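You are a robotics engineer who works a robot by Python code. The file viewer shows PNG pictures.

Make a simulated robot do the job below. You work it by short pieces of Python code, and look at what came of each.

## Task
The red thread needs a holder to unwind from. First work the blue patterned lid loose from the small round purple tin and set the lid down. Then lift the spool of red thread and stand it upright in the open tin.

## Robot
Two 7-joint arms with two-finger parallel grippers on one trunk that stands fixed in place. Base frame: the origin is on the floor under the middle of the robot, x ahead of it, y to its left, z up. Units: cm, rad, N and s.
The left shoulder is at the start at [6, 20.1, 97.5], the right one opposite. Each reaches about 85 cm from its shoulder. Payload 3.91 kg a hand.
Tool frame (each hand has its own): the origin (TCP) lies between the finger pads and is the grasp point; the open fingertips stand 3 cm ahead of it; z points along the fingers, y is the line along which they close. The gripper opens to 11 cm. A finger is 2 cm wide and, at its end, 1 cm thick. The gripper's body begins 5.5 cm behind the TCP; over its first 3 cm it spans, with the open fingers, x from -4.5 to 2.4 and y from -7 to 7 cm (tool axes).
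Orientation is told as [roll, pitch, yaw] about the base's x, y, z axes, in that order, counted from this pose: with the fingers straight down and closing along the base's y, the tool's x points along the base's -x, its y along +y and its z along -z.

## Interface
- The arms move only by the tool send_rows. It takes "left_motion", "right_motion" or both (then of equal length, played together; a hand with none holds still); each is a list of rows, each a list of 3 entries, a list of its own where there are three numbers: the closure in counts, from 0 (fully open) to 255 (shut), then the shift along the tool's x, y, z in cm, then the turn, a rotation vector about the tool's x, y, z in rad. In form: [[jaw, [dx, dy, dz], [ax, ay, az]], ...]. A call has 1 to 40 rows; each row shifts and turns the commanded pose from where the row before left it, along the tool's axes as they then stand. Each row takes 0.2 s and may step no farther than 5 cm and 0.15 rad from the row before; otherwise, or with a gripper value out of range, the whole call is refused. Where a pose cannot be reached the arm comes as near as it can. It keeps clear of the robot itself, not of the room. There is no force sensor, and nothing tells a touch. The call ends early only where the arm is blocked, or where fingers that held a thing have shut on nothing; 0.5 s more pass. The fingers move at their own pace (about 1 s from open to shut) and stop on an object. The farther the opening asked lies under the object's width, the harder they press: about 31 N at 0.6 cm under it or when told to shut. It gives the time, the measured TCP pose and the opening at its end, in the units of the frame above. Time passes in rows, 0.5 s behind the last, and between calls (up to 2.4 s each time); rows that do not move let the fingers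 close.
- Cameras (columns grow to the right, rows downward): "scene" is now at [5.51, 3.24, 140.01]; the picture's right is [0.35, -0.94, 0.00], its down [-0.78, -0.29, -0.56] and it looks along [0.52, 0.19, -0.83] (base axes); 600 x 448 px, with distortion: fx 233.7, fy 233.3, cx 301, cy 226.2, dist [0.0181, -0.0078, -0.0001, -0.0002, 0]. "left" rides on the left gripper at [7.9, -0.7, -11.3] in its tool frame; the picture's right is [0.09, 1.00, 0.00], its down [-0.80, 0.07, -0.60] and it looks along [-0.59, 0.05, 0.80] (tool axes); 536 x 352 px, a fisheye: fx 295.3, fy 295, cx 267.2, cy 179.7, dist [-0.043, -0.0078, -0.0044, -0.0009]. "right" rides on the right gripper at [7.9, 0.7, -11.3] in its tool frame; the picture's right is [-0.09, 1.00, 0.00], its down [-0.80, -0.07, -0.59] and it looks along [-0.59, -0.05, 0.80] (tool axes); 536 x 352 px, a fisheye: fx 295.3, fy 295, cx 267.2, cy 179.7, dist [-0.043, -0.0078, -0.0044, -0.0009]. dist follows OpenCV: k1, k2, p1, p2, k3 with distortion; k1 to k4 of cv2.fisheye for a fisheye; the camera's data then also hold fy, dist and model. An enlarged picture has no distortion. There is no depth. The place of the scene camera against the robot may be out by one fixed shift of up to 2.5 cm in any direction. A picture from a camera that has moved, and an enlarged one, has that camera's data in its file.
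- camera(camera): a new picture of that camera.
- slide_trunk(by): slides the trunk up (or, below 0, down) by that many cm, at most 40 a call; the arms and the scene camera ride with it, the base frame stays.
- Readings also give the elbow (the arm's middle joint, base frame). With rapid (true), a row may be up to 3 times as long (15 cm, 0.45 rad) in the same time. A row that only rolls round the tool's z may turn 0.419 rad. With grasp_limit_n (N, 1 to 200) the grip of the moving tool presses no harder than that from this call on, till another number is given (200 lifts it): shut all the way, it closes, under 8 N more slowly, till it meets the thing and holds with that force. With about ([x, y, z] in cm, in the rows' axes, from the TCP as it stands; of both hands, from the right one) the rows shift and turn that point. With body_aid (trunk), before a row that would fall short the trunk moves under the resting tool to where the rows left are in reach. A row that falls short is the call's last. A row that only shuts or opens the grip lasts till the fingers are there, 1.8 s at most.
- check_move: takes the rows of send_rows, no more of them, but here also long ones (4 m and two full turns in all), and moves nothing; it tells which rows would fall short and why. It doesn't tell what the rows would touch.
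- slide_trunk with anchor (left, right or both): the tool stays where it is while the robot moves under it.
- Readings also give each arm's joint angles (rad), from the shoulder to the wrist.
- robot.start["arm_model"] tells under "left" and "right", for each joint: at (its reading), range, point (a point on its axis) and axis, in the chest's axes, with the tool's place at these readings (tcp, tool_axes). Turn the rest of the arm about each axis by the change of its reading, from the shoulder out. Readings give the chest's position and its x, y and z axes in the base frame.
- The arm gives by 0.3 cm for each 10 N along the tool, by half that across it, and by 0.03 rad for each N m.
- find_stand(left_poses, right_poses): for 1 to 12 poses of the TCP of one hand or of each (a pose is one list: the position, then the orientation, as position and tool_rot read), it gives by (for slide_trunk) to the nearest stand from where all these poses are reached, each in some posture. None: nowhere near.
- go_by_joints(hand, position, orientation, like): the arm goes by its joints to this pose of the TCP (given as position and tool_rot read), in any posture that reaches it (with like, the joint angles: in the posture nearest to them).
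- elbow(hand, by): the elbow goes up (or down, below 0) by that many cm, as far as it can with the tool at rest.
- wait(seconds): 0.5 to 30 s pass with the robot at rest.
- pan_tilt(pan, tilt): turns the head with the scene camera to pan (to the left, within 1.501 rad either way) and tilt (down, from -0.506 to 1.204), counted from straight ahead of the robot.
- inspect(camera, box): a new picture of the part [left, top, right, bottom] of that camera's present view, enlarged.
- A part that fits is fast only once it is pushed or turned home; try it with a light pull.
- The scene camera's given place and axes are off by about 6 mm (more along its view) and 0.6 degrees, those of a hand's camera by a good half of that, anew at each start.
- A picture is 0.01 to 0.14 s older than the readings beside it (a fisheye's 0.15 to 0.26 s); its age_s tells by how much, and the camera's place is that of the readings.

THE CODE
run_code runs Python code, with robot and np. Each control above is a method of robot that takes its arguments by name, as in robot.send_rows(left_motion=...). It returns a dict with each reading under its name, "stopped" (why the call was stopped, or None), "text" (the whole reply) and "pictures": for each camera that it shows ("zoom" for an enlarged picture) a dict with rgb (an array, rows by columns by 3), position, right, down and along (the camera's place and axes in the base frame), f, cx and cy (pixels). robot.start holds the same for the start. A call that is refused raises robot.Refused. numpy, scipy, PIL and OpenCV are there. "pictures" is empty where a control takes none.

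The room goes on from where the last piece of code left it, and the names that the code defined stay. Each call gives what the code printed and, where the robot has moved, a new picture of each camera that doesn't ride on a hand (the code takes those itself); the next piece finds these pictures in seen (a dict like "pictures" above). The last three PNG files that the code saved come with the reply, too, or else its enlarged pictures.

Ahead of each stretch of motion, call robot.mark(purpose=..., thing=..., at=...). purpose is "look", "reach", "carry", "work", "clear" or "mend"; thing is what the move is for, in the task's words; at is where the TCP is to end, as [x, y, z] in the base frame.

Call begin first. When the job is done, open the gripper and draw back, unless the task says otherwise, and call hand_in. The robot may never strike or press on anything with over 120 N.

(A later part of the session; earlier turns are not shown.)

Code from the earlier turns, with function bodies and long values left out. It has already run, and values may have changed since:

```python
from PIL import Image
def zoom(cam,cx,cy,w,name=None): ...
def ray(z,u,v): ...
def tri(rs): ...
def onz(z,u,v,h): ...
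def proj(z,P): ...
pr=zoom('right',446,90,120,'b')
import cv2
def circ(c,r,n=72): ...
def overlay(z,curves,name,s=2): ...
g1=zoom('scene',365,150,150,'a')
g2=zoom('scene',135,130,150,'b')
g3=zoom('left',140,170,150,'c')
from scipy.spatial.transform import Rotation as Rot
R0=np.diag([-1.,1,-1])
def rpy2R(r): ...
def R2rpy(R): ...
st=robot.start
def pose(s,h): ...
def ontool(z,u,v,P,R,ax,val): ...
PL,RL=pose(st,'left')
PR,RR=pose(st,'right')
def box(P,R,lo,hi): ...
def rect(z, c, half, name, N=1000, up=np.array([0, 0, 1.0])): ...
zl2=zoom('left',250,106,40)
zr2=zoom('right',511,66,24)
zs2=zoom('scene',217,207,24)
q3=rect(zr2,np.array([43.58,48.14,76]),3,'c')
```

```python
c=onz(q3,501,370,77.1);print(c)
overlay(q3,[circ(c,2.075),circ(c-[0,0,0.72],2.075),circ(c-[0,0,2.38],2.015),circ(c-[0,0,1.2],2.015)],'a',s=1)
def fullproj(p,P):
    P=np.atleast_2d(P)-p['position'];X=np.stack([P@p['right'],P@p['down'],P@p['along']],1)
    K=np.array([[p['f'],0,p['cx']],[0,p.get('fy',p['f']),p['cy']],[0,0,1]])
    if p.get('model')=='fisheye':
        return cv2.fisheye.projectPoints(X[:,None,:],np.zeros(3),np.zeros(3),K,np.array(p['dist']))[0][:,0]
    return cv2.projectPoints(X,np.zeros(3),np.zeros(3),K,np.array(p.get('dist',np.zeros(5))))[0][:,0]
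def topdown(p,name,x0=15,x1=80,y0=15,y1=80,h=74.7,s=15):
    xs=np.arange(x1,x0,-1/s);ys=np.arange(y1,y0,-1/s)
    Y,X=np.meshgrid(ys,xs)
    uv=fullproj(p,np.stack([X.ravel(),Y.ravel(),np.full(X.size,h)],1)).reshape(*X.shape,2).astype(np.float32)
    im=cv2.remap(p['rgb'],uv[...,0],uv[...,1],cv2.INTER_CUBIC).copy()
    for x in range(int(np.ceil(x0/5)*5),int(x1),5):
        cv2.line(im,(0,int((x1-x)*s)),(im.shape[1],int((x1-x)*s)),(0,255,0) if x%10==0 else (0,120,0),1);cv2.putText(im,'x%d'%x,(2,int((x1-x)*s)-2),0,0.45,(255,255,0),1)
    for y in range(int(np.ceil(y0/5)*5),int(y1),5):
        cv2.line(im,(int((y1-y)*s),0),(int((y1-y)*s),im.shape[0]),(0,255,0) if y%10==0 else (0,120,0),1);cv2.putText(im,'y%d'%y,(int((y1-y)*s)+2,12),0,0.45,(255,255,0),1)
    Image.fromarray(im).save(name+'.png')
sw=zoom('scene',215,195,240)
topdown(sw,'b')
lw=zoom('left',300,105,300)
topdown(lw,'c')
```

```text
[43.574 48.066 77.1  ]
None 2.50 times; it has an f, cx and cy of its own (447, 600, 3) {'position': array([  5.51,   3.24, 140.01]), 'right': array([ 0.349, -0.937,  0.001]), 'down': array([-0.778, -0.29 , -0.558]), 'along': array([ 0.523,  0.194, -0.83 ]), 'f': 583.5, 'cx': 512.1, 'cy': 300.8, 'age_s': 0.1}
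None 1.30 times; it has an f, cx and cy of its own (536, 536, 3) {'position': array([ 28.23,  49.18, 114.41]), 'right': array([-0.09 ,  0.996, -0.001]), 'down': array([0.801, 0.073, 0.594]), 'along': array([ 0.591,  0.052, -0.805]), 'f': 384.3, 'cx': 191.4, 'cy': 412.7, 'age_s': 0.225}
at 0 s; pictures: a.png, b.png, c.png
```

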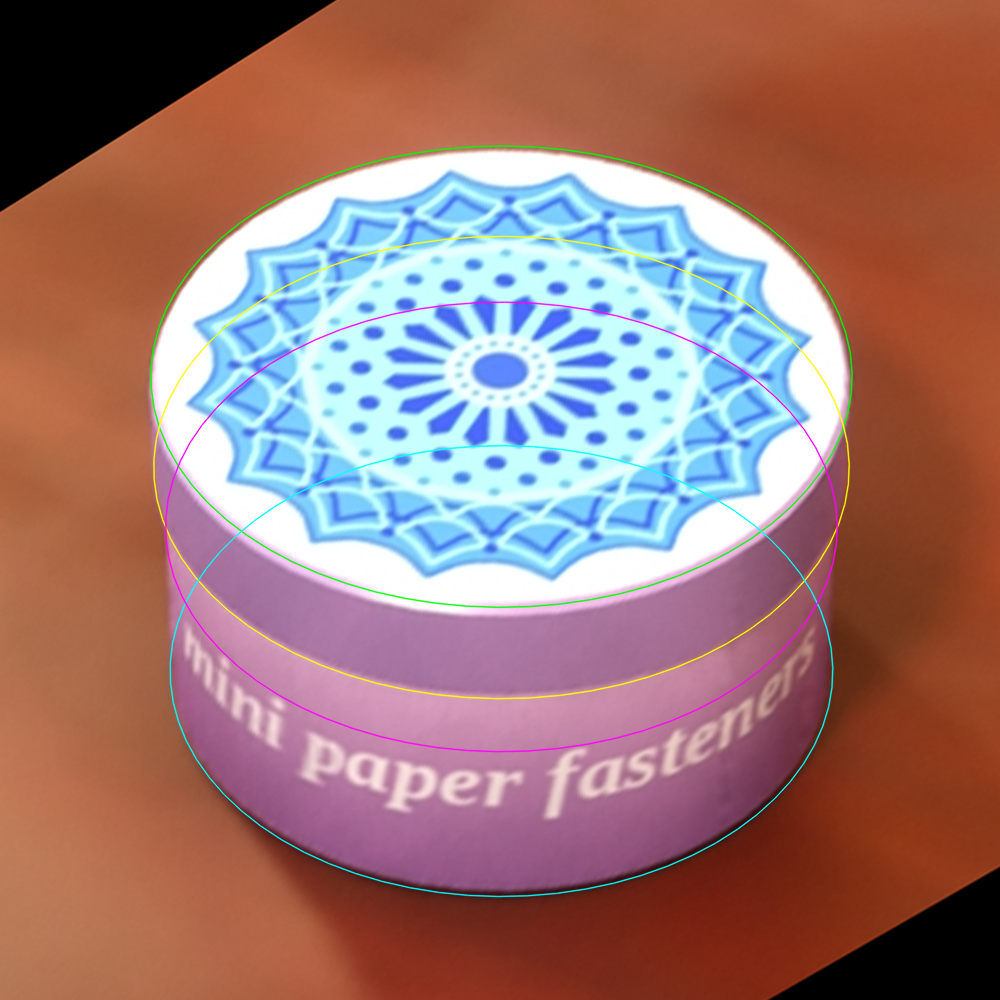

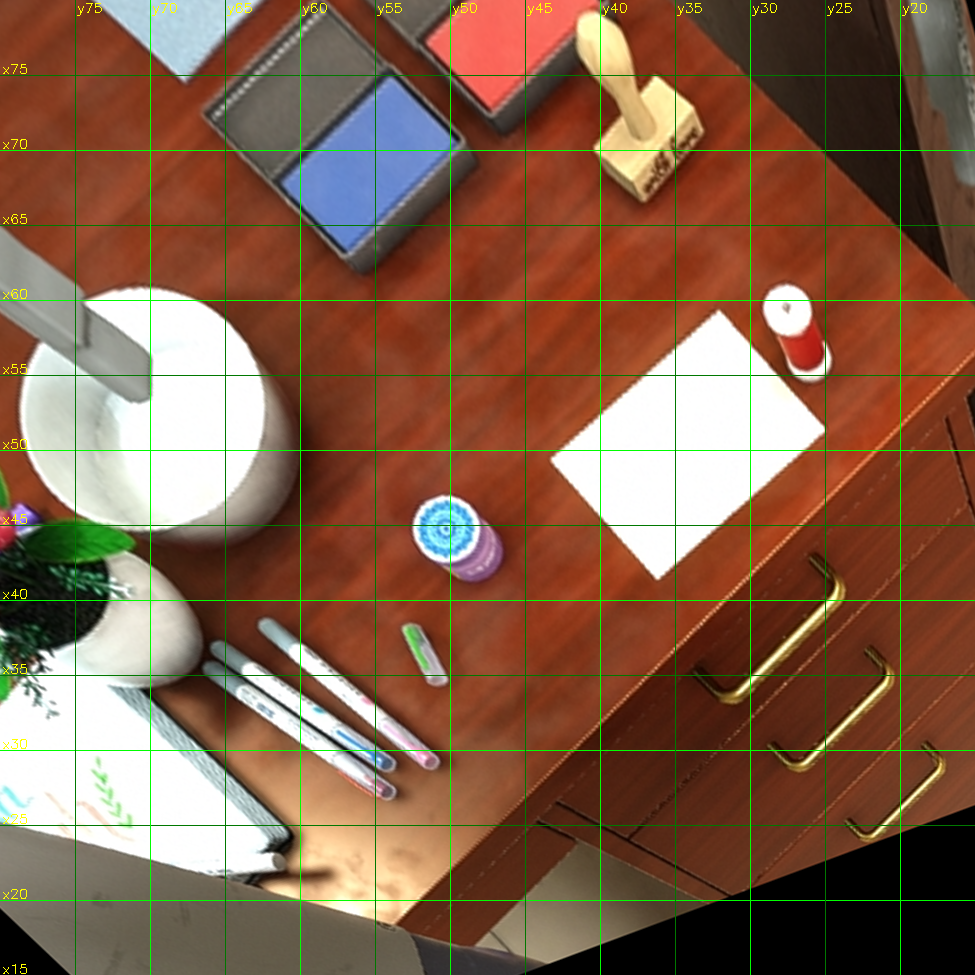

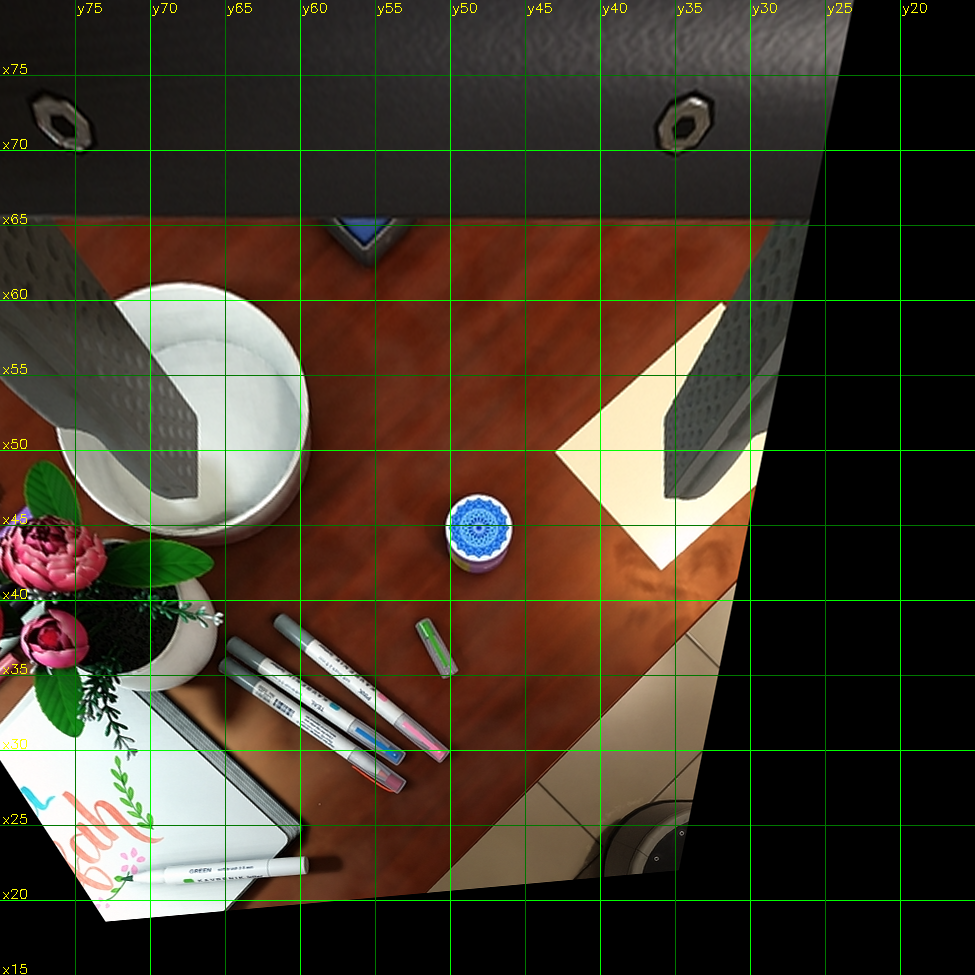

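```python
from scipy.spatial.transform import Slerp
from math import comb
cmd={'left':[PL.copy(),R0.copy(),0],'right':[PR.copy(),R0.copy(),0]}
def jaw(w): return int(round(np.clip(255*(1-w/11),0,255)))
def seg(start,P,R=None,j=None,n=10,via=(),ease=True,rs=(0,1)):
    P0,Ra,j0=start;R=Ra if R is None else R;j=j0 if j is None else j
    C=np.array([P0,*via,P],float);k=len(C)-1;sl=Slerp([0,1],Rot.from_matrix([Ra,R]));out=[]
    e=(lambda t:0.5-0.5*np.cos(np.pi*t)) if ease else (lambda t:t)
    for i in range(1,n+1):
        t=e(i/n);tr=e(np.clip((i/n-rs[0])/(rs[1]-rs[0]),0,1))
        out.append([sum(comb(k,m)*t**m*(1-t)**(k-m)*C[m] for m in range(k+1)),sl(min(tr,1)).as_matrix(),j])
    return out
def rows(start,path):
    P,R,_=start;o=[]
    for Q,S,j in path:
        o.append([int(j),[float(x) for x in R.T@(Q-P)],[float(x) for x in Rot.from_matrix(R.T@S).as_rotvec()]]);P,R=Q,S
    return o
def kw(left,right):
    n=max(len(left or []),len(right or []));k={}
    for h,p in(('left',left),('right',right)):
        if p: k[h+'_motion']=rows(cmd[h],p+[p[-1]]*(n-len(p)))
    return k
def check(left=None,right=None):
    r=robot.check_move(**kw(left,right));print(r['text']);return r
log=[]
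def go(left=None,right=None,**k):
    global last
    r=robot.send_rows(**kw(left,right),**k);last=r
    for h,p in(('left',left),('right',right)):
        if p: cmd[h]=[p[-1][0].copy(),p[-1][1].copy(),p[-1][2]]
    print(r['text']);print('stopped:',r['stopped'])
    for h in cmd: print(h,'cmd',cmd[h][0],R2rpy(cmd[h][1]),'read-cmd',np.array(r[h+'_position'])-cmd[h][0])
    log.append((r,{h:[x for x in cmd[h]] for h in cmd}));return r
DZ=74.72;TIN=np.array([43.72,48.18,DZ])
def plan(psi,th):
    hd=np.array([np.cos(psi),np.sin(psi),0])
    Rh=rpy2R([0,-(np.pi/2-th),psi]);Rp=rpy2R([0,0,psi-np.pi/2])
    F=TIN+hd*0.25+[0,0,0.2+2*np.cos(th)]   # upper front corner of the pad
    Ph=F-Rh@np.array([-1,0,3])
    return hd,Rh,Rp,Ph
for psi in(50,57):
    hd,Rh,Rp,Ph=plan(np.radians(psi),np.radians(30))
    Pp=TIN+[0,0,1.72+3]
    L1=seg(cmd['left'],Pp+[0,0,4],Rp,jaw(6.5),16)
    Rpre=Ph-hd*6+[0,0,1.5]
    R1=seg(cmd['right'],Rpre,Rh,jaw(6.5),16,via=[Rpre-hd*12+[0,0,8]])
    L2=seg(L1[-1],Pp+[0,0,0.7],n=4);R2=seg(R1[-1],Rpre,n=4)
    L3=seg(L2[-1],Pp+[0,0,0.7],n=6);R3=seg(R2[-1],Ph,n=6)
    print(psi,Ph,Rpre);check(L1+L2+L3,R1+R2+R3)
```

```text
50 [41.889 45.998 77.286] [38.033 41.402 78.786]
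every row is in reach
57 [42.169 45.791 77.286] [38.901 40.759 78.786]
left hand would fall short: row 13 (row 13: the arm would meet the other arm; short by 0.7 cm and 0.017 rad; another posture of the arm reaches the last pose; with body_aid the robot looks for a place from which the rows are in reach)
at 0 s; pictures: scene
```

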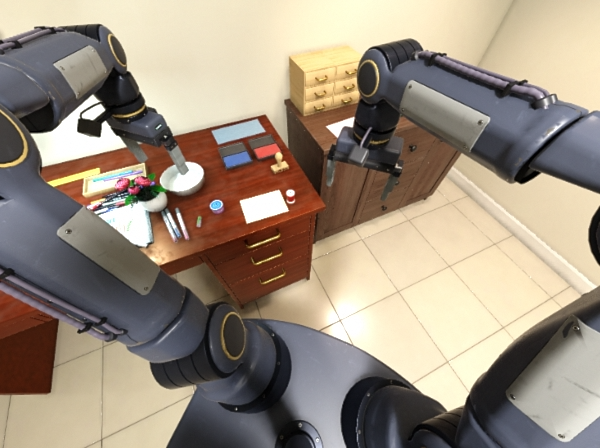

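```python
for psi in(45,50,53,57):
  for th in(27,30,33):
    hd,Rh,Rp,Ph=plan(np.radians(psi),np.radians(th))
    Pp=TIN+[0,0,1.72+3]
    L1=seg(cmd['left'],Pp+[0,0,4],Rp,jaw(6.5),16)
    Rpre=Ph-hd*6+[0,0,1.5]
    R1=seg(cmd['right'],Rpre,Rh,jaw(6.5),16,via=[Rpre-hd*12+[0,0,8]])
    L2=seg(L1[-1],Pp+[0,0,0.7],n=4);R2=seg(R1[-1],Rpre,n=4)
    L3=seg(L2[-1],Pp+[0,0,0.7],n=6);R3=seg(R2[-1],Ph,n=6)
    print(psi,th,end=' ');r=check(L1+L2+L3,R1+R2+R3)
print(r.keys())
```

```text
45 27 every row is in reach
45 30 left hand would fall short: row 13 (row 13: the arm would meet the other arm; short by 0.7 cm and 0.035 rad; another posture of the arm reaches the last pose; with body_aid the robot looks for a place from which the rows are in reach)
45 33 every row is in reach
50 27 left hand would fall short: row 12 (row 12: the arm would meet the other arm; short by 0.9 cm and 0.035 rad; another posture of the arm reaches the last pose; with body_aid the robot looks for a place from which the rows are in reach)
50 30 every row is in reach
50 33 every row is in reach
53 27 left hand would fall short: row 12 (row 12: the arm would meet the other arm; short by 0.9 cm and 0.035 rad; another posture of the arm reaches the last pose; with body_aid the robot looks for a place from which the rows are in reach)
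53 30 every row is in reach
53 33 every row is in reach
57 27 left hand would fall short: row 12 (row 12: the arm would meet the other arm; short by 0.9 cm and 0.017 rad; another posture of the arm reaches the last pose; with body_aid the robot looks for a place from which the rows are in reach)
57 30 left hand would fall short: row 13 (row 13: the arm would meet the other arm; short by 0.7 cm and 0.017 rad; another posture of the arm reaches the last pose; with body_aid the robot looks for a place from which the rows are in reach)
57 33 every row is in reach
dict_keys(['stopped', 'text', 'every row is in reach', 'pictures'])
at 0 s; pictures: scene
```

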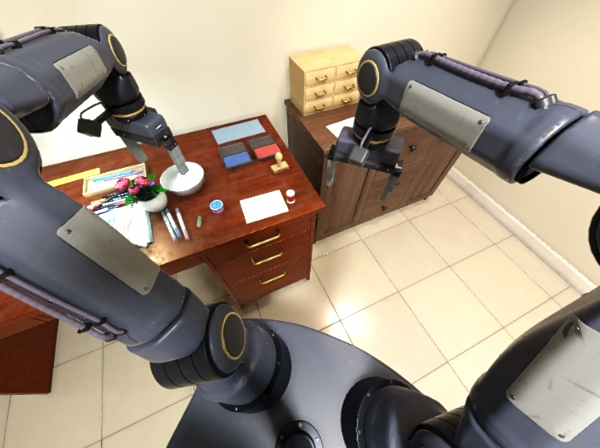

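```python
AM=robot.start['arm_model']
def fk(h,q,chest=None):
    m=AM[h];R=np.eye(3);t=np.zeros(3);pts=[]
    for i in range(7):
        p=np.array(m['point'][i]);a=np.array(m['axis'][i]);a=a/np.linalg.norm(a)
        pts.append(R@p+t)
        Ri=Rot.from_rotvec(a*(q[i]-m['at'][i])).as_matrix()
        t=R@(p-Ri@p)+t;R=R@Ri
    c=np.array(st['chest position'] if chest is None else chest)
    return R@np.array(m['tcp'])+t+c,R@np.array(m['tool_axes']).T,np.array(pts)+c
def ik(h,q,P,R):
    q=np.array(q,float)
    def err(q):
        p,r,_=fk(h,q);return np.r_[(P-p)/30,Rot.from_matrix(R@r.T).as_rotvec()]
    for _ in range(30):
        e=err(q)
        if np.linalg.norm(e)<1e-4:break
        J=np.stack([(e-err(q+np.eye(7)[i]*1e-5))/1e-5 for i in range(7)],1)
        q+=J.T@np.linalg.solve(J@J.T+1e-4*np.eye(6),e);rg=np.array(AM[h]['range']);q=np.clip(q,rg[:,0],rg[:,1])
    return q,np.linalg.norm(err(q))
hd,Rh,Rp,Ph=plan(np.radians(57),np.radians(30))
L1=seg(cmd['left'],Pp+[0,0,4],Rp,jaw(6.5),16)
Rpre=Ph-hd*6+[0,0,1.5]
R1=seg(cmd['right'],Rpre,Rh,jaw(6.5),16,via=[Rpre-hd*12+[0,0,8]])
check(L1,None);check(None,R1);check(L1,R1)
for h,p in(('left',L1),('right',R1)):
    q=AM[h]['at']
    for i,(P,R,_) in enumerate(p):
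        q,e=ik(h,q,P,R)
        if i%3==0: pts=fk(h,q)[2];print(h,i+1,q,'elbow',pts[3],'wrist',pts[5])
```

```text
every row is in reach
every row is in reach
left hand would fall short: row 13 (row 13: the arm would meet the other arm; short by 0.7 cm and 0.017 rad; another posture of the arm reaches the last pose; with body_aid the robot looks for a place from which the rows are in reach)
left 1 [ 0.496  0.133 -0.083  1.408 -0.284  1.413 -0.564] elbow [  9.905  33.586 128.399] wrist [ 36.038  49.91  123.51 ]
left 4 [ 0.502  0.171 -0.078  1.447 -0.286  1.338 -0.622] elbow [ 11.023  34.127 127.993] wrist [ 37.099  49.672 120.806]
left 7 [ 0.517  0.258 -0.066  1.499 -0.294  1.205 -0.729] elbow [ 13.482  35.316 126.896] wrist [ 39.084  49.227 115.748]
left 10 [ 0.536  0.377 -0.046  1.522 -0.314  1.07  -0.847] elbow [ 16.669  36.844 125.015] wrist [ 41.324  48.724 110.039]
left 13 [ 0.551  0.481 -0.028  1.516 -0.338  0.979 -0.935] elbow [ 19.3    38.069 123.017] wrist [ 43.064  48.334 105.605]
left 16 [ 0.557  0.522 -0.021  1.508 -0.349  0.948 -0.968] elbow [ 20.297  38.516 122.14 ] wrist [ 43.717  48.187 103.94 ]
right 1 [-0.566  0.671  0.246  1.253 -0.402  1.491  0.854] elbow [ 23.701 -18.68  126.356] wrist [ 43.952   4.946 124.159]
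right 4 [-0.664  0.71   0.271  1.413 -0.48   1.205  0.939] elbow [ 23.319 -16.22  126.357] wrist [ 38.502  10.125 119.389]
right 7 [-0.869  0.881  0.212  1.529 -0.735  0.751  1.119] elbow [ 22.797  -8.863 124.67 ] wrist [ 30.993  17.54  110.219]
right 10 [-1.17   1.141 -0.112  1.48  -1.124  0.259  1.466] elbow [ 17.975   1.568 120.558] wrist [27.246 22.877 99.747]
right 13 [-1.626  1.637 -0.922  1.347 -0.838 -0.39   1.746] elbow [  4.147  12.238 107.059] wrist [28.068 25.278 91.864]
right 16 [-1.634  1.783 -1.037  1.275 -0.608 -0.479  1.623] elbow [  3.939  13.26  102.236] wrist [29.237 25.867 89.037]
at 0 s; pictures: scene
```

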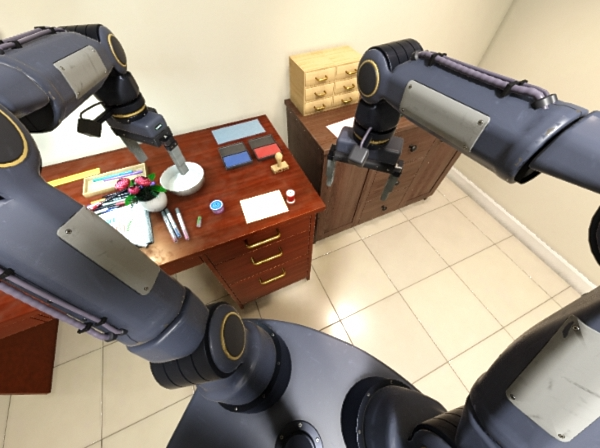

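```python
from scipy.optimize import least_squares
def ikq1(h,q0,P,R,i,val):
    def f(q):
        p,r,_=fk(h,q);return np.r_[(P-p)/30,Rot.from_matrix(R@r.T).as_rotvec(),q[i]-val]
    rg=np.array(AM[h]['range']);s=least_squares(f,np.clip(q0,rg[:,0]+1e-3,rg[:,1]-1e-3),bounds=(rg[:,0],rg[:,1]));return s.x,np.linalg.norm(s.fun)
psi,th=np.radians(50),np.radians(30)
hd,Rh,Rp,Ph=plan(psi,th);Rpre=Ph-hd*6+[0,0,1.5]
qs=np.array(AM['right']['at'])
cands=[]
for q3 in(-0.3,0,0.3,0.6,0.9,1.2,1.5):
    for q0 in([-0.8,1.3,q3,1.2,1.0,0.5,-0.5],[-0.8,1.3,q3,1.2,-1.5,-0.5,2.0],[-0.8,1.3,q3,1.2,-1.5,0.5,2.0],[-0.8,1.3,q3,1.2,1,-0.5,0]):
        q,e=ikq1('right',q0,Rpre,Rh,2,q3)
        if e<1e-3 and not any(np.allclose(q,c,atol=1e-2) for c in cands):
            cands.append(q);print(q,'elbow',fk('right',q)[2][3],'dq',np.linalg.norm(q-qs).round(2))
```

```text
[-1.303  1.49  -0.3    1.242  0.669 -0.292 -0.323] elbow [ 14.909   9.41  111.346] dq 2.7
[-1.303  1.49  -0.3    1.242 -2.473  0.292  2.819] elbow [ 14.907   9.41  111.349] dq 3.35
[-1.116  1.461 -0.     1.242  0.803 -0.432 -0.753] elbow [ 20.762   6.915 111.454] dq 2.96
[-1.116  1.461 -0.     1.242 -2.339  0.432  2.389] elbow [ 20.761   6.913 111.458] dq 2.88
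[-0.928  1.49   0.3    1.242  0.791 -0.58  -1.049] elbow [ 26.18    4.233 109.467] dq 3.19
[-0.928  1.489  0.3    1.242 -2.351  0.58   2.093] elbow [ 26.18    4.231 109.472] dq 2.66
[-0.752  1.575  0.6    1.242  0.713 -0.726 -1.304] elbow [ 30.688   1.576 105.429] dq 3.44
[-0.752  1.575  0.6    1.242 -2.428  0.726  1.838] elbow [ 30.69    1.573 105.435] dq 2.59
[-0.599  1.717  0.9    1.241  0.591 -0.864 -1.555] elbow [33.619 -0.741 99.493] dq 3.73
[-0.599  1.717  0.9    1.242 -2.551  0.864  1.587] elbow [33.622 -0.746 99.497] dq 2.67
[-0.488  1.906  1.2    1.241  0.434 -0.98  -1.814] elbow [34.212 -2.272 92.328] dq 4.06
[-0.488  1.906  1.2    1.242 -2.708  0.98   1.328] elbow [34.216 -2.279 92.328] dq 2.88
at 0 s; pictures: none, as the robot has not moved
```

```python
for qg in (cands[6],cands[7],cands[4],cands[5]):
    print(qg)
    for t in np.linspace(0,1,9):
        q=qs+(qg-qs)*t;p,r,pts=fk('right',q)
        print('  ',p,R2rpy(r),'cam',p+r@[9,0.7,-12])
```

```text
[-0.752  1.575  0.6    1.242  0.713 -0.726 -1.304]
   [ 44.16   4.37 104.11] [ 0.001 -0.002 -0.   ] cam [ 35.137   5.054 116.094]
   [ 43.359  14.174 100.62 ] [ 0.259 -0.064  0.314] cam [ 34.844   8.89  111.803]
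   [41.69  23.111 98.262] [ 0.478 -0.227  0.521] cam [ 34.374  13.272 106.931]
   [39.98  30.691 96.64 ] [ 0.643 -0.441  0.61 ] cam [ 33.596  18.145 101.869]
   [38.824 36.631 95.095] [ 0.756 -0.657  0.596] cam [32.611 23.078 96.893]
   [38.416 40.775 92.897] [ 0.806 -0.845  0.523] cam [31.621 27.413 92.017]
   [38.526 43.013 89.487] [ 0.74  -0.991  0.477] cam [30.691 30.433 87.07 ]
   [38.612 43.243 84.683] [ 0.469 -1.078  0.584] cam [29.6   31.541 81.969]
   [38.033 41.402 78.786] [ 0.    -1.047  0.873] cam [27.924 30.444 76.992]
[-0.752  1.575  0.6    1.242 -2.428  0.726  1.838]
   [ 44.16   4.37 104.11] [ 0.001 -0.002 -0.   ] cam [ 35.137   5.054 116.094]
   [ 47.476   6.669 100.34 ] [-0.106 -0.181  0.014] cam [ 36.466   8.478 110.389]
   [50.238  9.916 97.118] [-0.174 -0.362  0.079] cam [ 37.497  11.69  104.865]
   [52.086 14.209 94.227] [-0.212 -0.534  0.182] cam [38.088 14.902 99.62 ]
   [52.647 19.427 91.441] [-0.224 -0.686  0.312] cam [38.03  18.233 94.666]
   [51.614 25.25  88.577] [-0.212 -0.815  0.459] cam [37.099 21.661 89.966]
   [48.809 31.207 85.522] [-0.172 -0.919  0.609] cam [35.125 25.022 85.47 ]
   [44.224 36.764 82.246] [-0.102 -0.996  0.75 ] cam [32.043 28.051 81.146]
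   [38.033 41.402 78.786] [ 0.    -1.047  0.873] cam [27.924 30.444 76.992]
[-0.928  1.49   0.3    1.242  0.791 -0.58  -1.049]
   [ 44.16   4.37 104.11] [ 0.001 -0.002 -0.   ] cam [ 35.137   5.054 116.094]
   [ 43.346  13.579 100.81 ] [ 0.237 -0.05   0.273] cam [ 34.696   8.933 112.172]
   [41.831 22.043 98.337] [ 0.438 -0.184  0.46 ] cam [ 34.049  13.223 107.672]
   [40.245 29.359 96.331] [ 0.587 -0.363  0.553] cam [ 33.134  17.844 102.836]
   [39.039 35.265 94.292] [ 0.682 -0.554  0.568] cam [32.042 22.463 97.847]
   [38.394 39.574 91.723] [ 0.713 -0.735  0.54 ] cam [30.946 26.576 92.759]
   [38.218 42.124 88.279] [ 0.647 -0.893  0.526] cam [29.959 29.605 87.536]
   [38.223 42.765 83.884] [ 0.423 -1.012  0.616] cam [29.027 31.013 82.204]
   [38.033 41.402 78.786] [ 0.    -1.047  0.873] cam [27.924 30.444 76.992]
[-0.928  1.489  0.3    1.242 -2.351  0.58   2.093]
   [ 44.16   4.37 104.11] [ 0.001 -0.002 -0.   ] cam [ 35.137   5.054 116.094]
   [ 47.809   6.606 100.734] [-0.095 -0.206 -0.029] cam [ 36.623   8.766 110.517]
   [50.872  9.801 98.046] [-0.144 -0.418 -0.002] cam [ 37.874  12.238 105.159]
   [52.952 14.117 95.764] [-0.158 -0.616  0.071] cam [ 38.675  15.693 100.141]
   [53.632 19.468 93.524] [-0.149 -0.788  0.182] cam [38.739 19.245 95.433]
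   [52.561 25.5   90.953] [-0.125 -0.923  0.325] cam [37.785 22.821 90.902]
   [49.543 31.641 87.742] [-0.091 -1.014  0.496] cam [35.632 26.152 86.385]
   [44.608 37.182 83.699] [-0.05  -1.055  0.682] cam [32.276 28.837 81.759]
   [38.033 41.402 78.786] [ 0.    -1.047  0.873] cam [27.924 30.444 76.992]
at 0 s; pictures: none, as the robot has not moved
```

```python
qg=cands[7]
N=18
R1=[]
for i in range(1,N+1):
    t=0.5-0.5*np.cos(np.pi*i/N);p,r,_=fk('right',qs+(qg-qs)*t)
    R1.append([p+(1-t)*(cmd['right'][0]-fk('right',qs)[0]),Rot.from_matrix(r).as_matrix(),jaw(6.5)])
R1[-1]=[Rpre.copy(),Rh.copy(),jaw(6.5)]
q=qs
for i,(P,R,_) in enumerate(R1):
    q,e=ik('right',q,P,R)
    if i%2==1: pts=fk('right',q)[2];print(i+1,q,'elbow',pts[3])
L1=seg(cmd['left'],Pp+[0,0,4],Rp,jaw(6.5),N)
check(L1,R1)
print(np.abs([[np.linalg.norm(r[1]),np.linalg.norm(r[2])] for r in rows(cmd['right'],R1)]).max(0))
```

```text
2 [-0.581  0.693  0.226  1.24  -0.444  1.481  0.868] elbow [ 24.031 -17.955 126.103]
4 [-0.642  0.765  0.178  1.239 -0.569  1.392  0.924] elbow [ 24.721 -15.381 125.334]
6 [-0.73   0.874  0.109  1.239 -0.745  1.236  1.019] elbow [ 25.284 -11.376 123.935]
8 [-0.835  1.007  0.031  1.239 -0.947  1.02   1.159] elbow [ 25.143  -6.471 121.866]
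10 [-0.953  1.148 -0.054  1.239 -1.163  0.768  1.357] elbow [ 23.84   -1.338 119.284]
12 [-1.088  1.282 -0.163  1.24  -1.411  0.514  1.647] elbow [ 21.04    3.48  116.513]
14 [-1.229  1.4   -0.289  1.241 -1.806  0.313  2.139] elbow [ 17.154   7.345 113.779]
16 [-1.212  1.449 -0.18   1.242 -2.246  0.347  2.476] elbow [ 17.782   7.936 112.248]
18 [-1.187  1.465 -0.113  1.242 -2.365  0.377  2.526] elbow [ 18.578   7.889 111.667]
every row is in reach
[4.665 0.14 ]
at 0 s; pictures: scene
```

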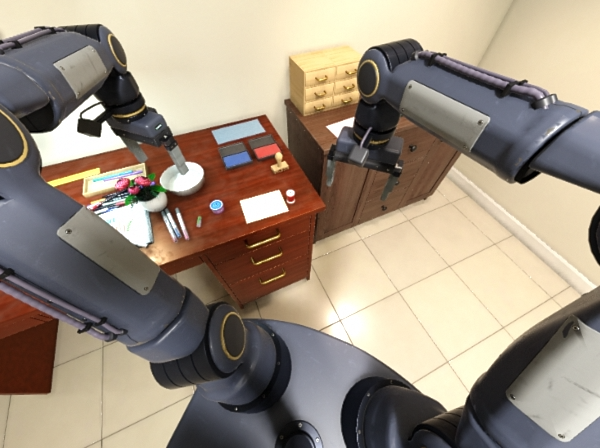

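```python
robot.mark(purpose='reach',thing='small round purple tin',at=[float(x) for x in Rpre])
r=robot.go_by_joints(hand='right',position=[float(x) for x in Rpre],orientation=[float(x) for x in R2rpy(Rh)],like=[float(x) for x in qg])
print(r['text'],r['stopped']);last=r
cmd['right']=[Rpre.copy(),Rh.copy(),0]
print(Rpre,R2rpy(Rh))
def cam(c,name=None):
    q=robot.camera(camera=c)['pictures'][c]
    if name: Image.fromarray(q['rgb']).resize((q['rgb'].shape[1]*2,q['rgb'].shape[0]*2),Image.BICUBIC).save(name+'.png')
    return q
cr=cam('right','a');cl=cam('left','b')
print(cr['position'],cl['position'])
```

```text
time_s: 3.8
left_position: [36.02, 49.9, 103.19]
left_tool_rot: [-0.001, 0.002, -0.001]
left_opening: 11.01
left_joint angles: [0.49, 0.124, -0.08, 1.405, -0.286, 1.426, -0.553]
left_elbow: [9.95, 33.63, 128.56]
right_position: [38.1, 41.4, 78.81]
right_tool_rot: [-0.005, -1.048, 0.88]
right_opening: 10.97
right_joint angles: [-0.75, 1.566, 0.6, 1.253, -2.431, 0.731, 1.84]
right_elbow: [30.82, 1.29, 105.77]
trunk travel left (down, up): [-41.9, 17.1]
chest position: [0.21, 0.27, 97.49]
chest axes: [[1.0, 0.0, -0.0015], [0.0, 1.0, -0.0019], [0.0015, 0.0019, 1.0]]
head pan, tilt: [0.356, 0.977] None
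[38.033 41.402 78.786] [ 0.    -1.047  0.873]
[28.68 31.31 77.59] [ 28.36  49.27 114.56]
at 4 s; pictures: scene, a.png, b.png
```

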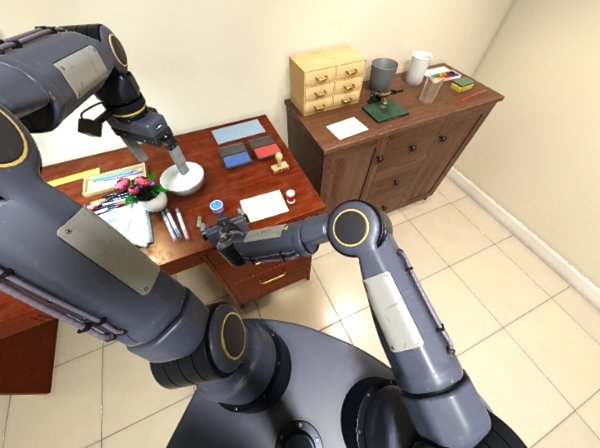

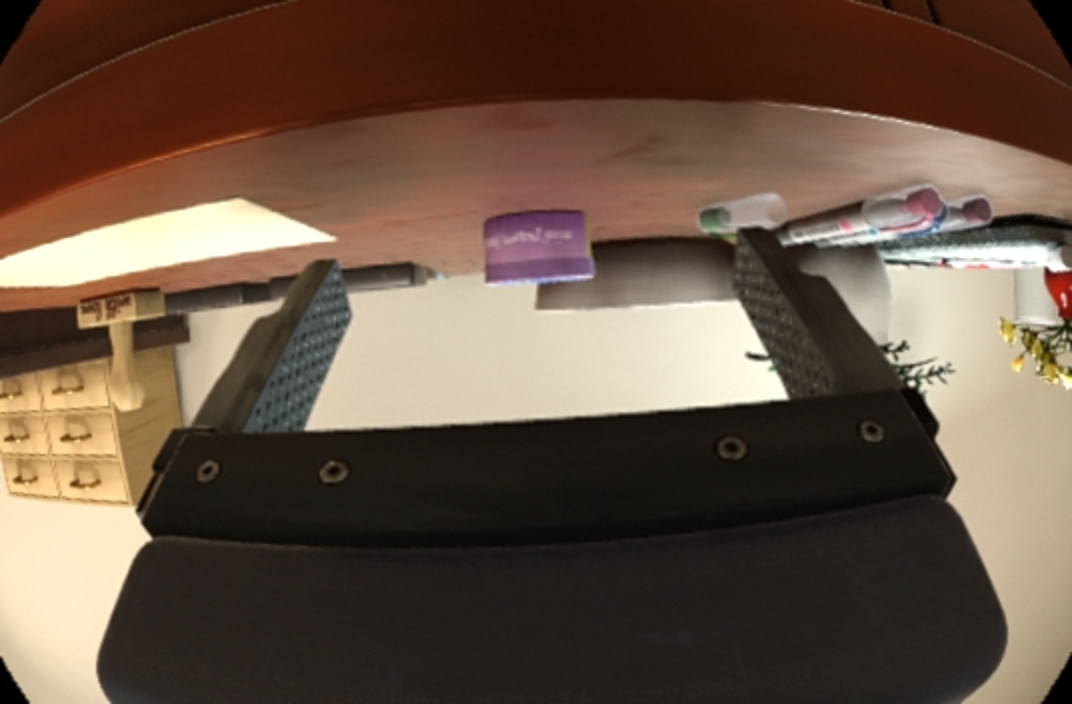

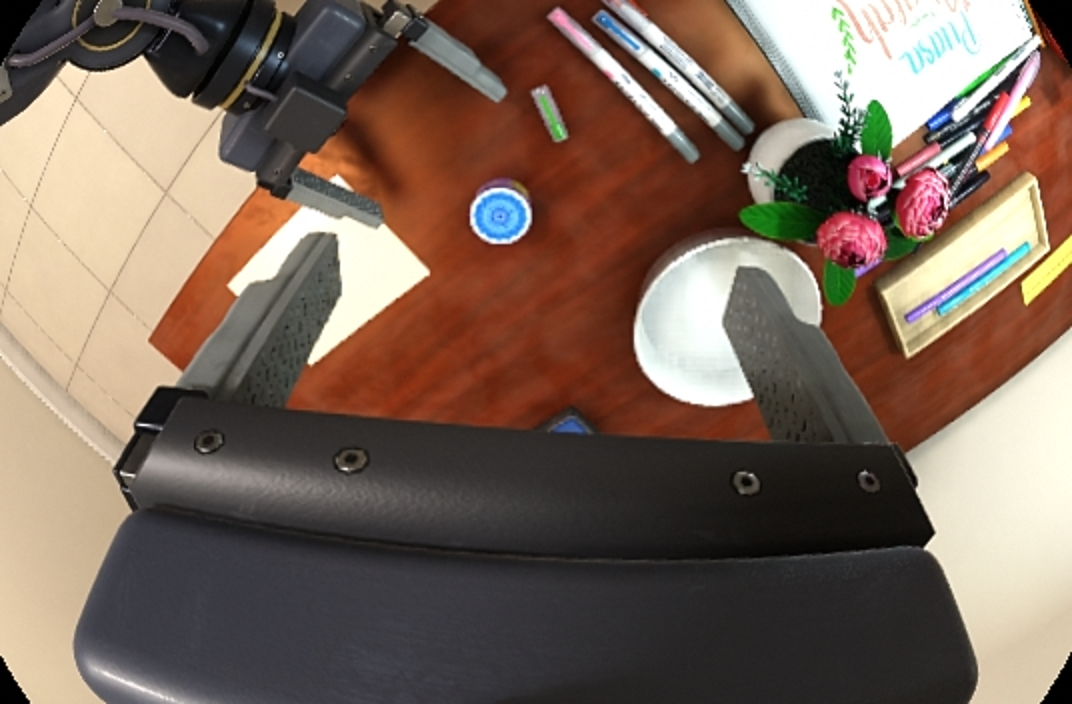

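```python
def look(c,P,half,name=None,N=1000,up=np.array([0,0,1.])):
    q=robot.camera(camera=c)['pictures'][c];P=np.array(P,float)
    u,v=fullproj(q,P)[0];w=q['f']*half/np.linalg.norm(P-q['position'])*1.15
    H,W=q['rgb'].shape[:2]
    z=robot.inspect(camera=c,box=[float(max(0,u-w)),float(max(0,v-w)),float(min(W,u+w)),float(min(H,v+w))])['pictures']['zoom']
    return rect(z,P,half,name,N,up)
v1=look('right',TIN+[0,0,1.2],3.5)
def tincurves(T,lift=0): 
    T=T+[0,0,lift];return [circ(T+[0,0,2.35],2.07),circ(T+[0,0,1.65],2.07),circ(T,2.0)]
overlay(v1,tincurves(TIN),'a',s=1)
v2=look('left',Rpre-hd*3,12)
P,R=pose(last,'right')
def hand(P,R,w): return [box(P,R,(-1,w/2,-4),(1,w/2+1,3)),box(P,R,(-1,-w/2-1,-4),(1,-w/2,3))]
overlay(v2,hand(P,R,11)+[box(P,R,(-4.5,-1.6,-9.5),(-2.4,1.6,-6.3))]+tincurves(TIN),'b',s=1)
v3=look('right',Rpre+Rh[:,2]*3,8)
overlay(v3,hand(P,R,11),'c',s=1)
print(R.T@(v3['position']-P))
```

```text
[  7.937   0.775 -11.333]
at 4 s; pictures: a.png, b.png, c.png
```

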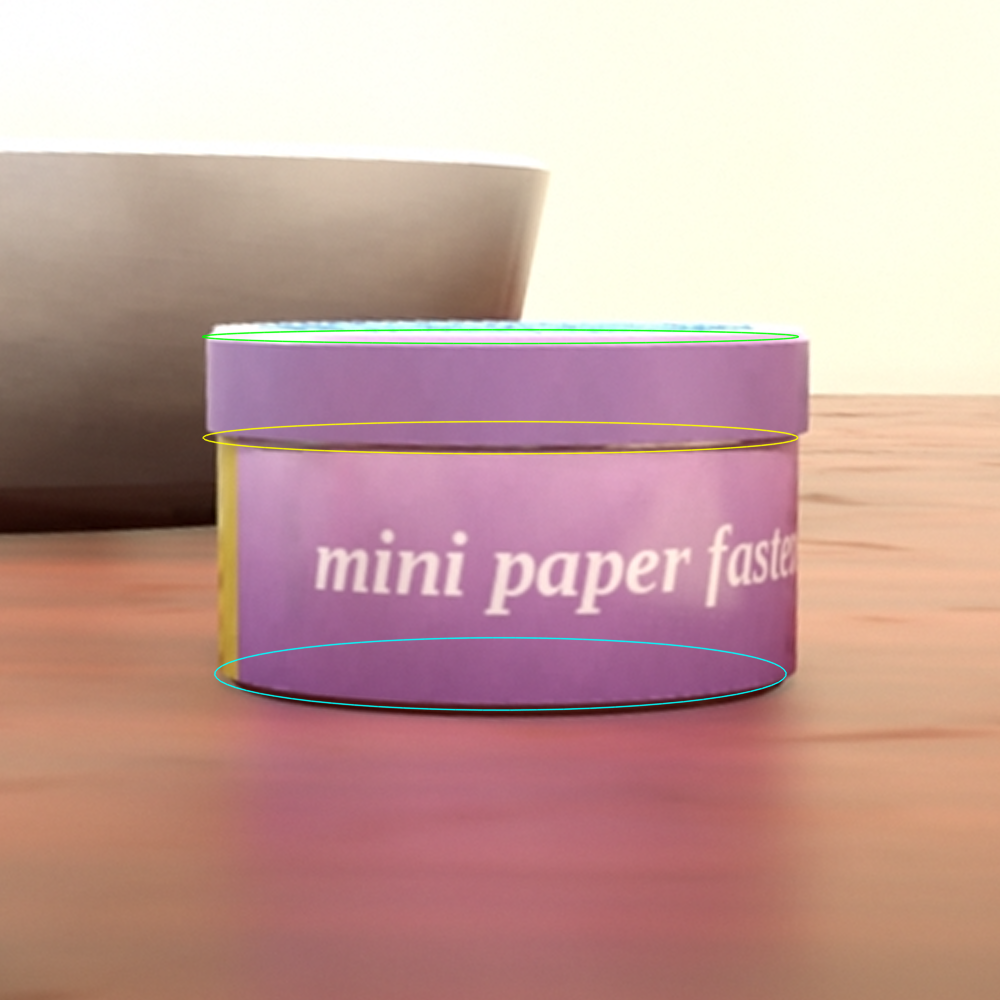

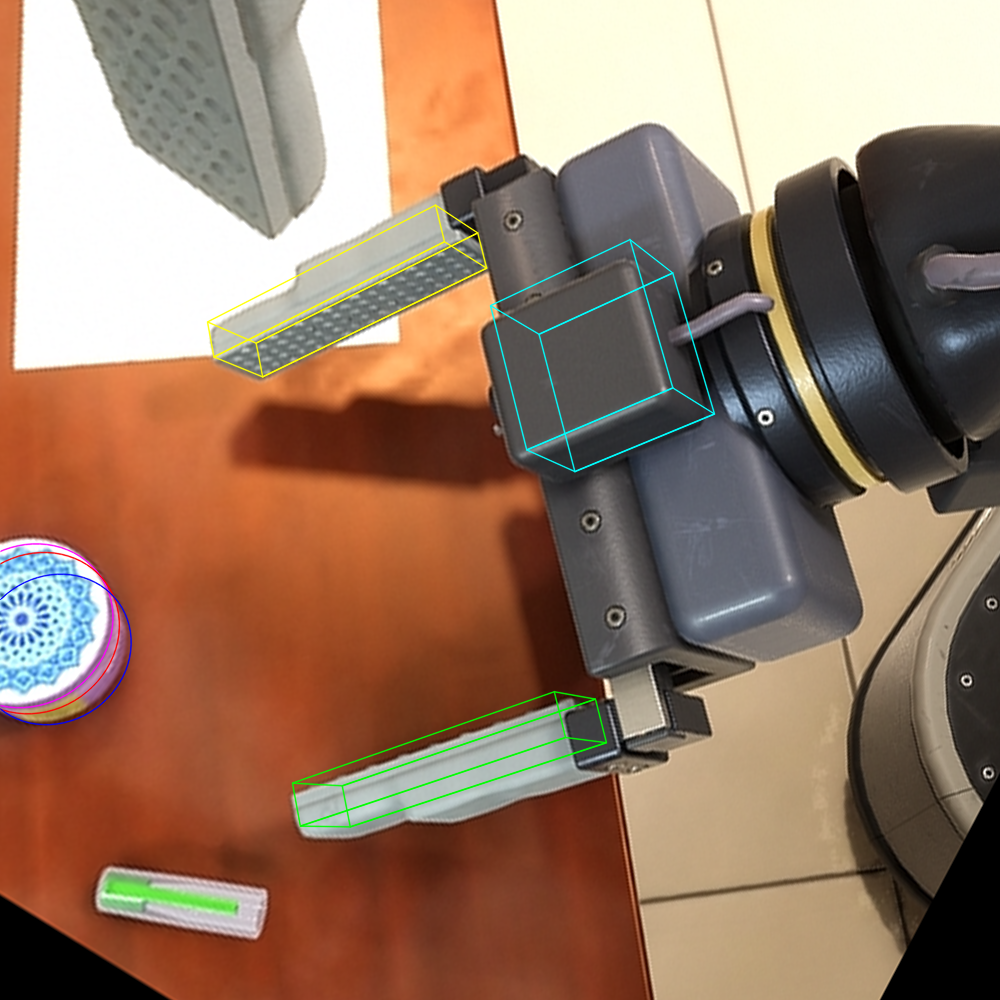

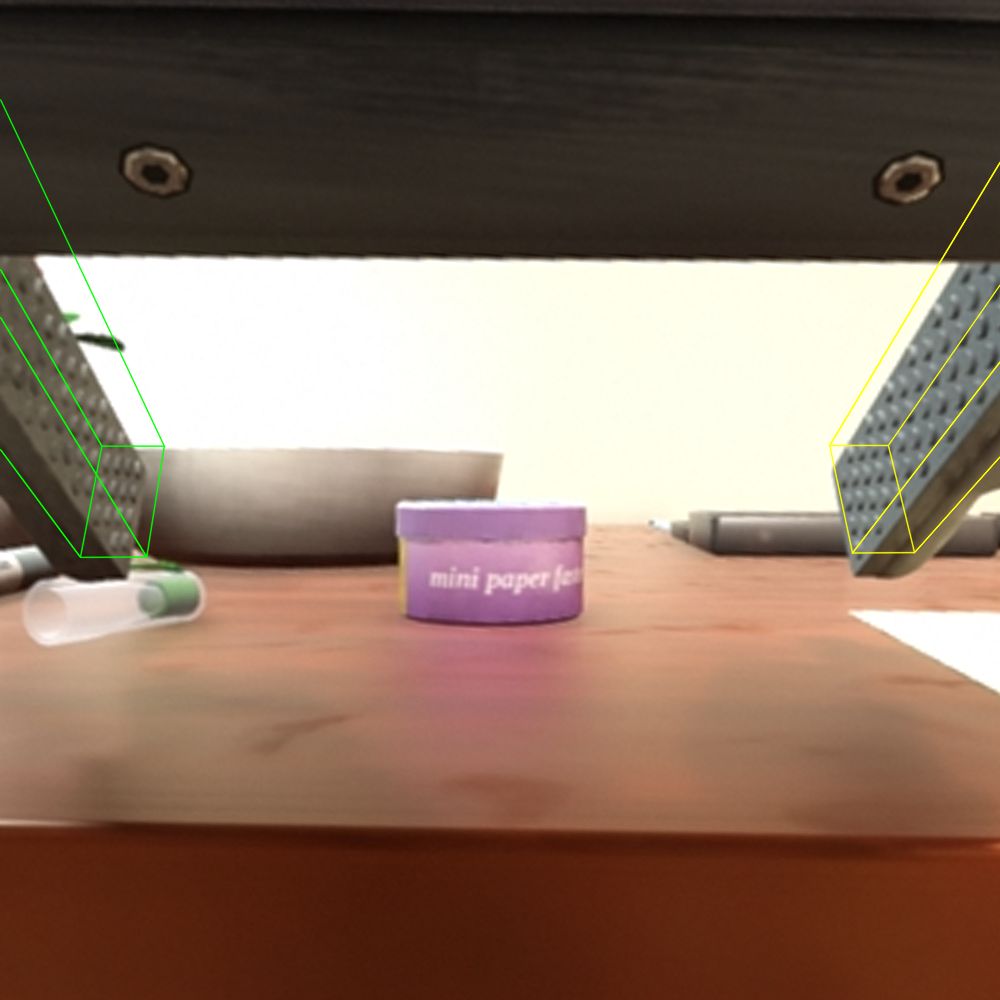

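```python
vR1=v1;vL1=v2;vR1f=v3;s1=last
TIN=np.array([43.75,48.1,75.05])
Pp=TIN+[0,0,1.72+3]
robot.mark(purpose='reach',thing='blue patterned lid',at=[float(x) for x in Pp])
L1=seg(cmd['left'],Pp+[0,0,2.5],Rp,jaw(6.0),14,via=[Pp+[0,0,12]])
check(L1)
go(L1)
cr=cam('right');cl=cam('left','c')
P,R=pose(last,'left');w=last['left_opening']
v1=look('right',TIN+[0,0,3],5.5);overlay(v1,tincurves(TIN)+hand(P,R,w),'a',s=1)
v2=look('left',TIN+[0,0,3],5.5);overlay(v2,tincurves(TIN)+hand(P,R,w),'b',s=1)
print(R.T@(v2['position']-P),v1['position'])
```

```text
every row is in reach
time_s: 7.8
left_position: [43.87, 48.17, 82.32]
left_tool_rot: [-0.001, -0.001, -0.698]
left_opening: 5.99
left_joint angles: [0.569, 0.529, -0.003, 1.524, -0.367, 0.925, -1.073]
left_elbow: [20.06, 38.42, 121.64]
right_position: [38.09, 41.4, 78.79]
right_tool_rot: [-0.006, -1.048, 0.878]
right_opening: 10.97
right_joint angles: [-0.75, 1.566, 0.602, 1.255, -2.431, 0.731, 1.84]
right_elbow: [30.82, 1.29, 105.77]
left joints allow a turn about the tool's z of: [2.269, -5.061]
trunk travel left (down, up): [-41.9, 17.1]
chest position: [0.25, 0.28, 97.48]
chest axes: [[1.0, 0.0, -0.0018], [0.0, 1.0, -0.002], [0.0018, 0.002, 1.0]]
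head pan, tilt: [0.356, 0.977]
stopped: None
left cmd [43.75 48.1  82.27] [ 0.     0.    -0.698] read-cmd [0.12 0.07 0.05]
right cmd [38.033 41.402 78.786] [ 0.    -1.047  0.873] read-cmd [ 0.057 -0.002  0.004]
[  7.928  -0.863 -11.397] [28.68 31.31 77.58]
at 8 s; pictures: scene, c.png, a.png, b.png
```

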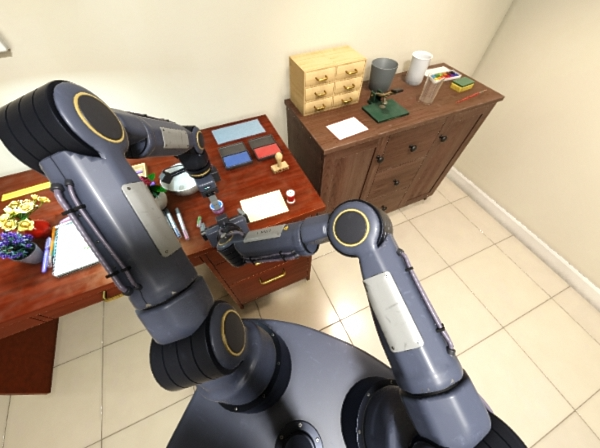

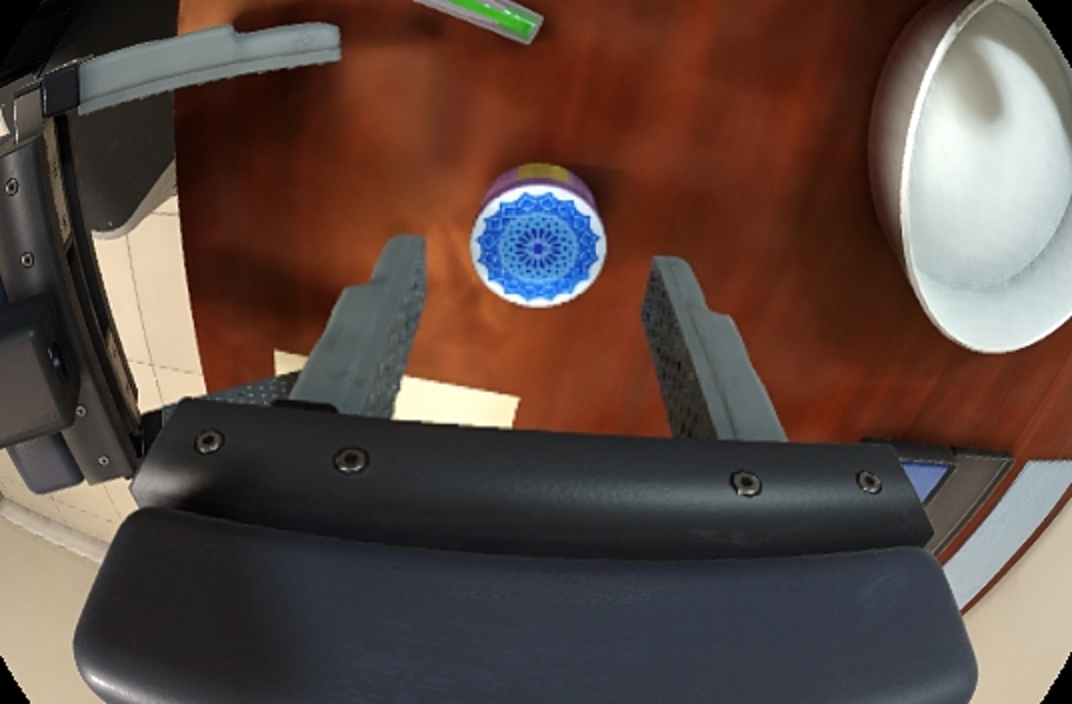

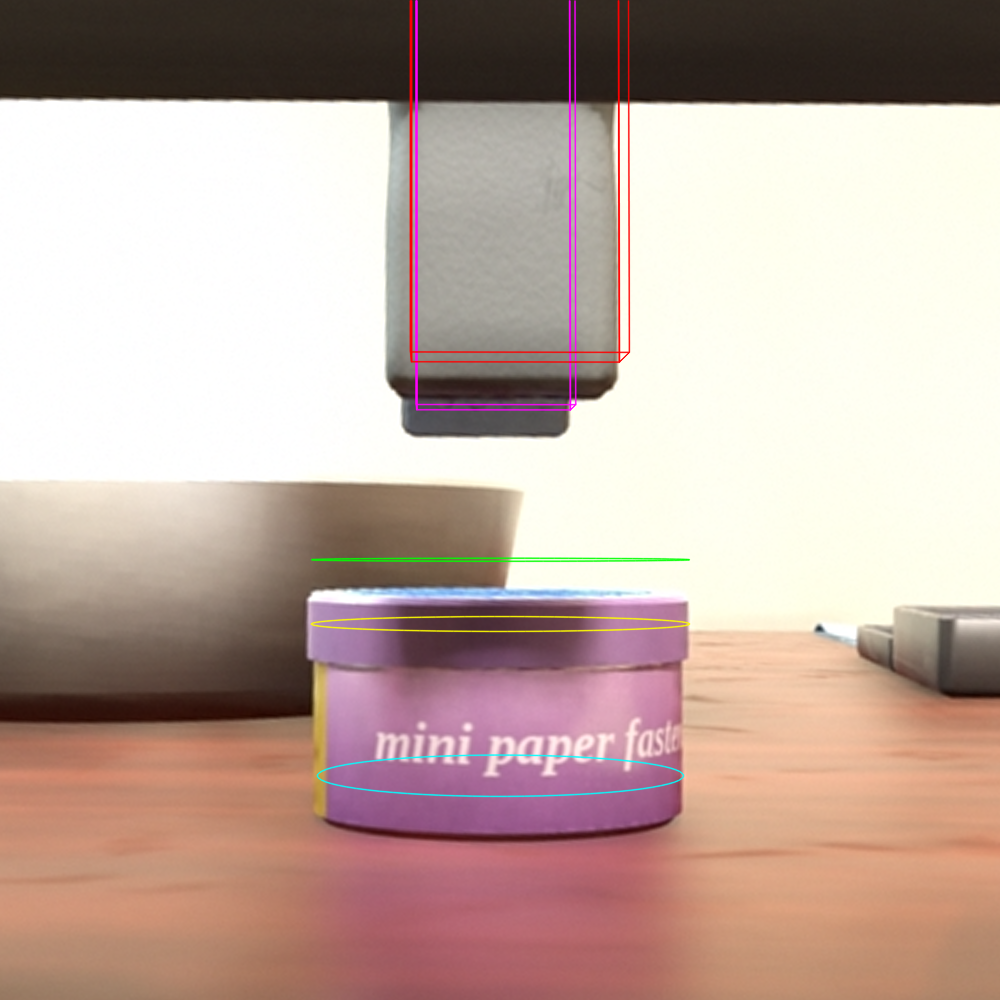

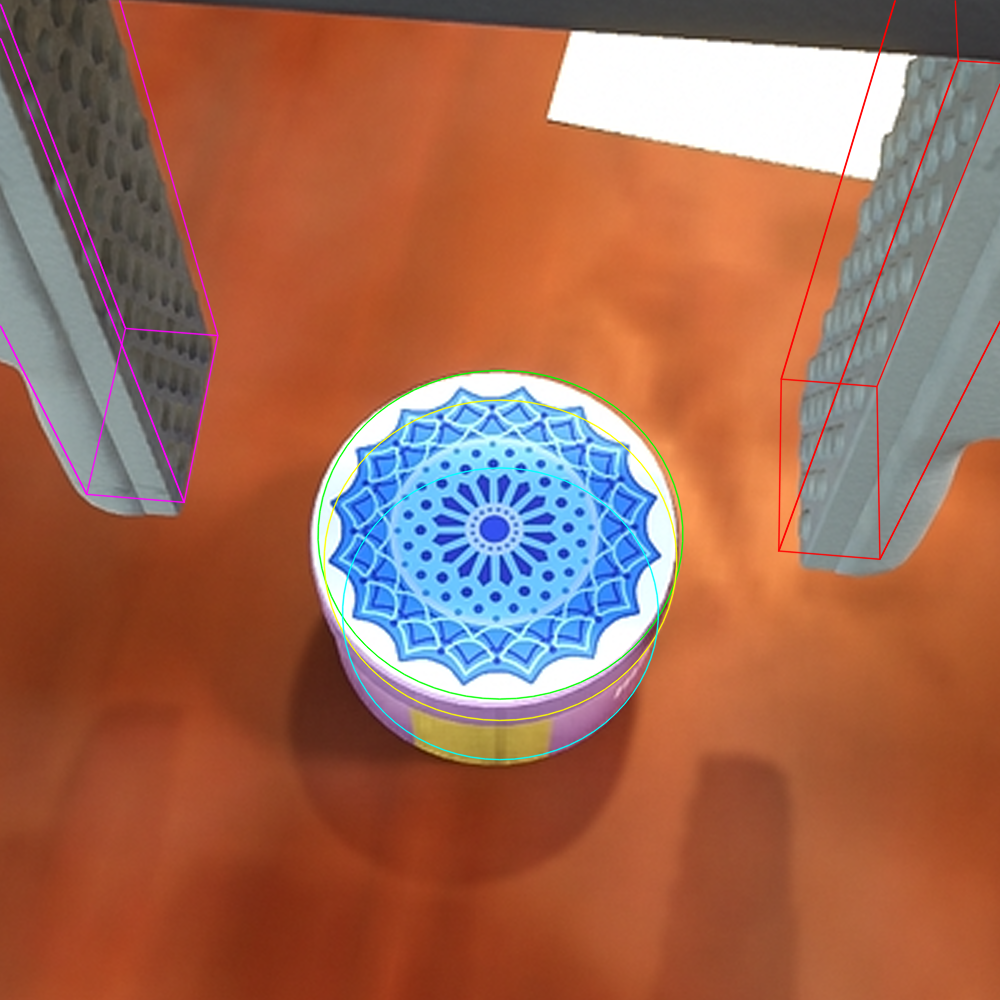

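```python
lat=np.array([-hd[1],hd[0],0])  # to the holder's left
Pg=cmd['left'][0]+[0,0,-2.62]-lat*0.05+hd*0.02
robot.mark(purpose='reach',thing='blue patterned lid',at=[float(x) for x in Pg])
go(seg(cmd['left'],Pg,n=4))
P,R=pose(last,'left');w=last['left_opening']
v1=look('right',TIN+[0,0,1.5],4,'a')
v2=look('left',TIN+[0,0,2],4.5,'b')
```

```text
time_s: 8.8
left_position: [43.6, 47.93, 79.78]
left_tool_rot: [-0.002, 0.0, -0.698]
left_opening: 5.99
left_joint angles: [0.579, 0.574, -0.012, 1.538, -0.375, 0.864, -1.065]
left_elbow: [21.41, 39.31, 120.73]
right_position: [38.1, 41.4, 78.79]
right_tool_rot: [-0.006, -1.048, 0.878]
right_opening: 10.97
right_joint angles: [-0.75, 1.566, 0.602, 1.255, -2.431, 0.731, 1.84]
right_elbow: [30.82, 1.29, 105.77]
left joints allow a turn about the tool's z of: [2.269, -5.061]
trunk travel left (down, up): [-41.9, 17.1]
chest position: [0.25, 0.28, 97.48]
chest axes: [[1.0, 0.0, -0.0019], [0.0, 1.0, -0.0021], [0.0019, 0.0021, 1.0]]
head pan, tilt: [0.356, 0.977]
stopped: None
left cmd [43.801 48.083 79.65 ] [ 0.     0.    -0.698] read-cmd [-0.201 -0.153  0.13 ]
right cmd [38.033 41.402 78.786] [ 0.    -1.047  0.873] read-cmd [ 0.067 -0.002  0.004]
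at 9 s; pictures: scene, a.png, b.png
```

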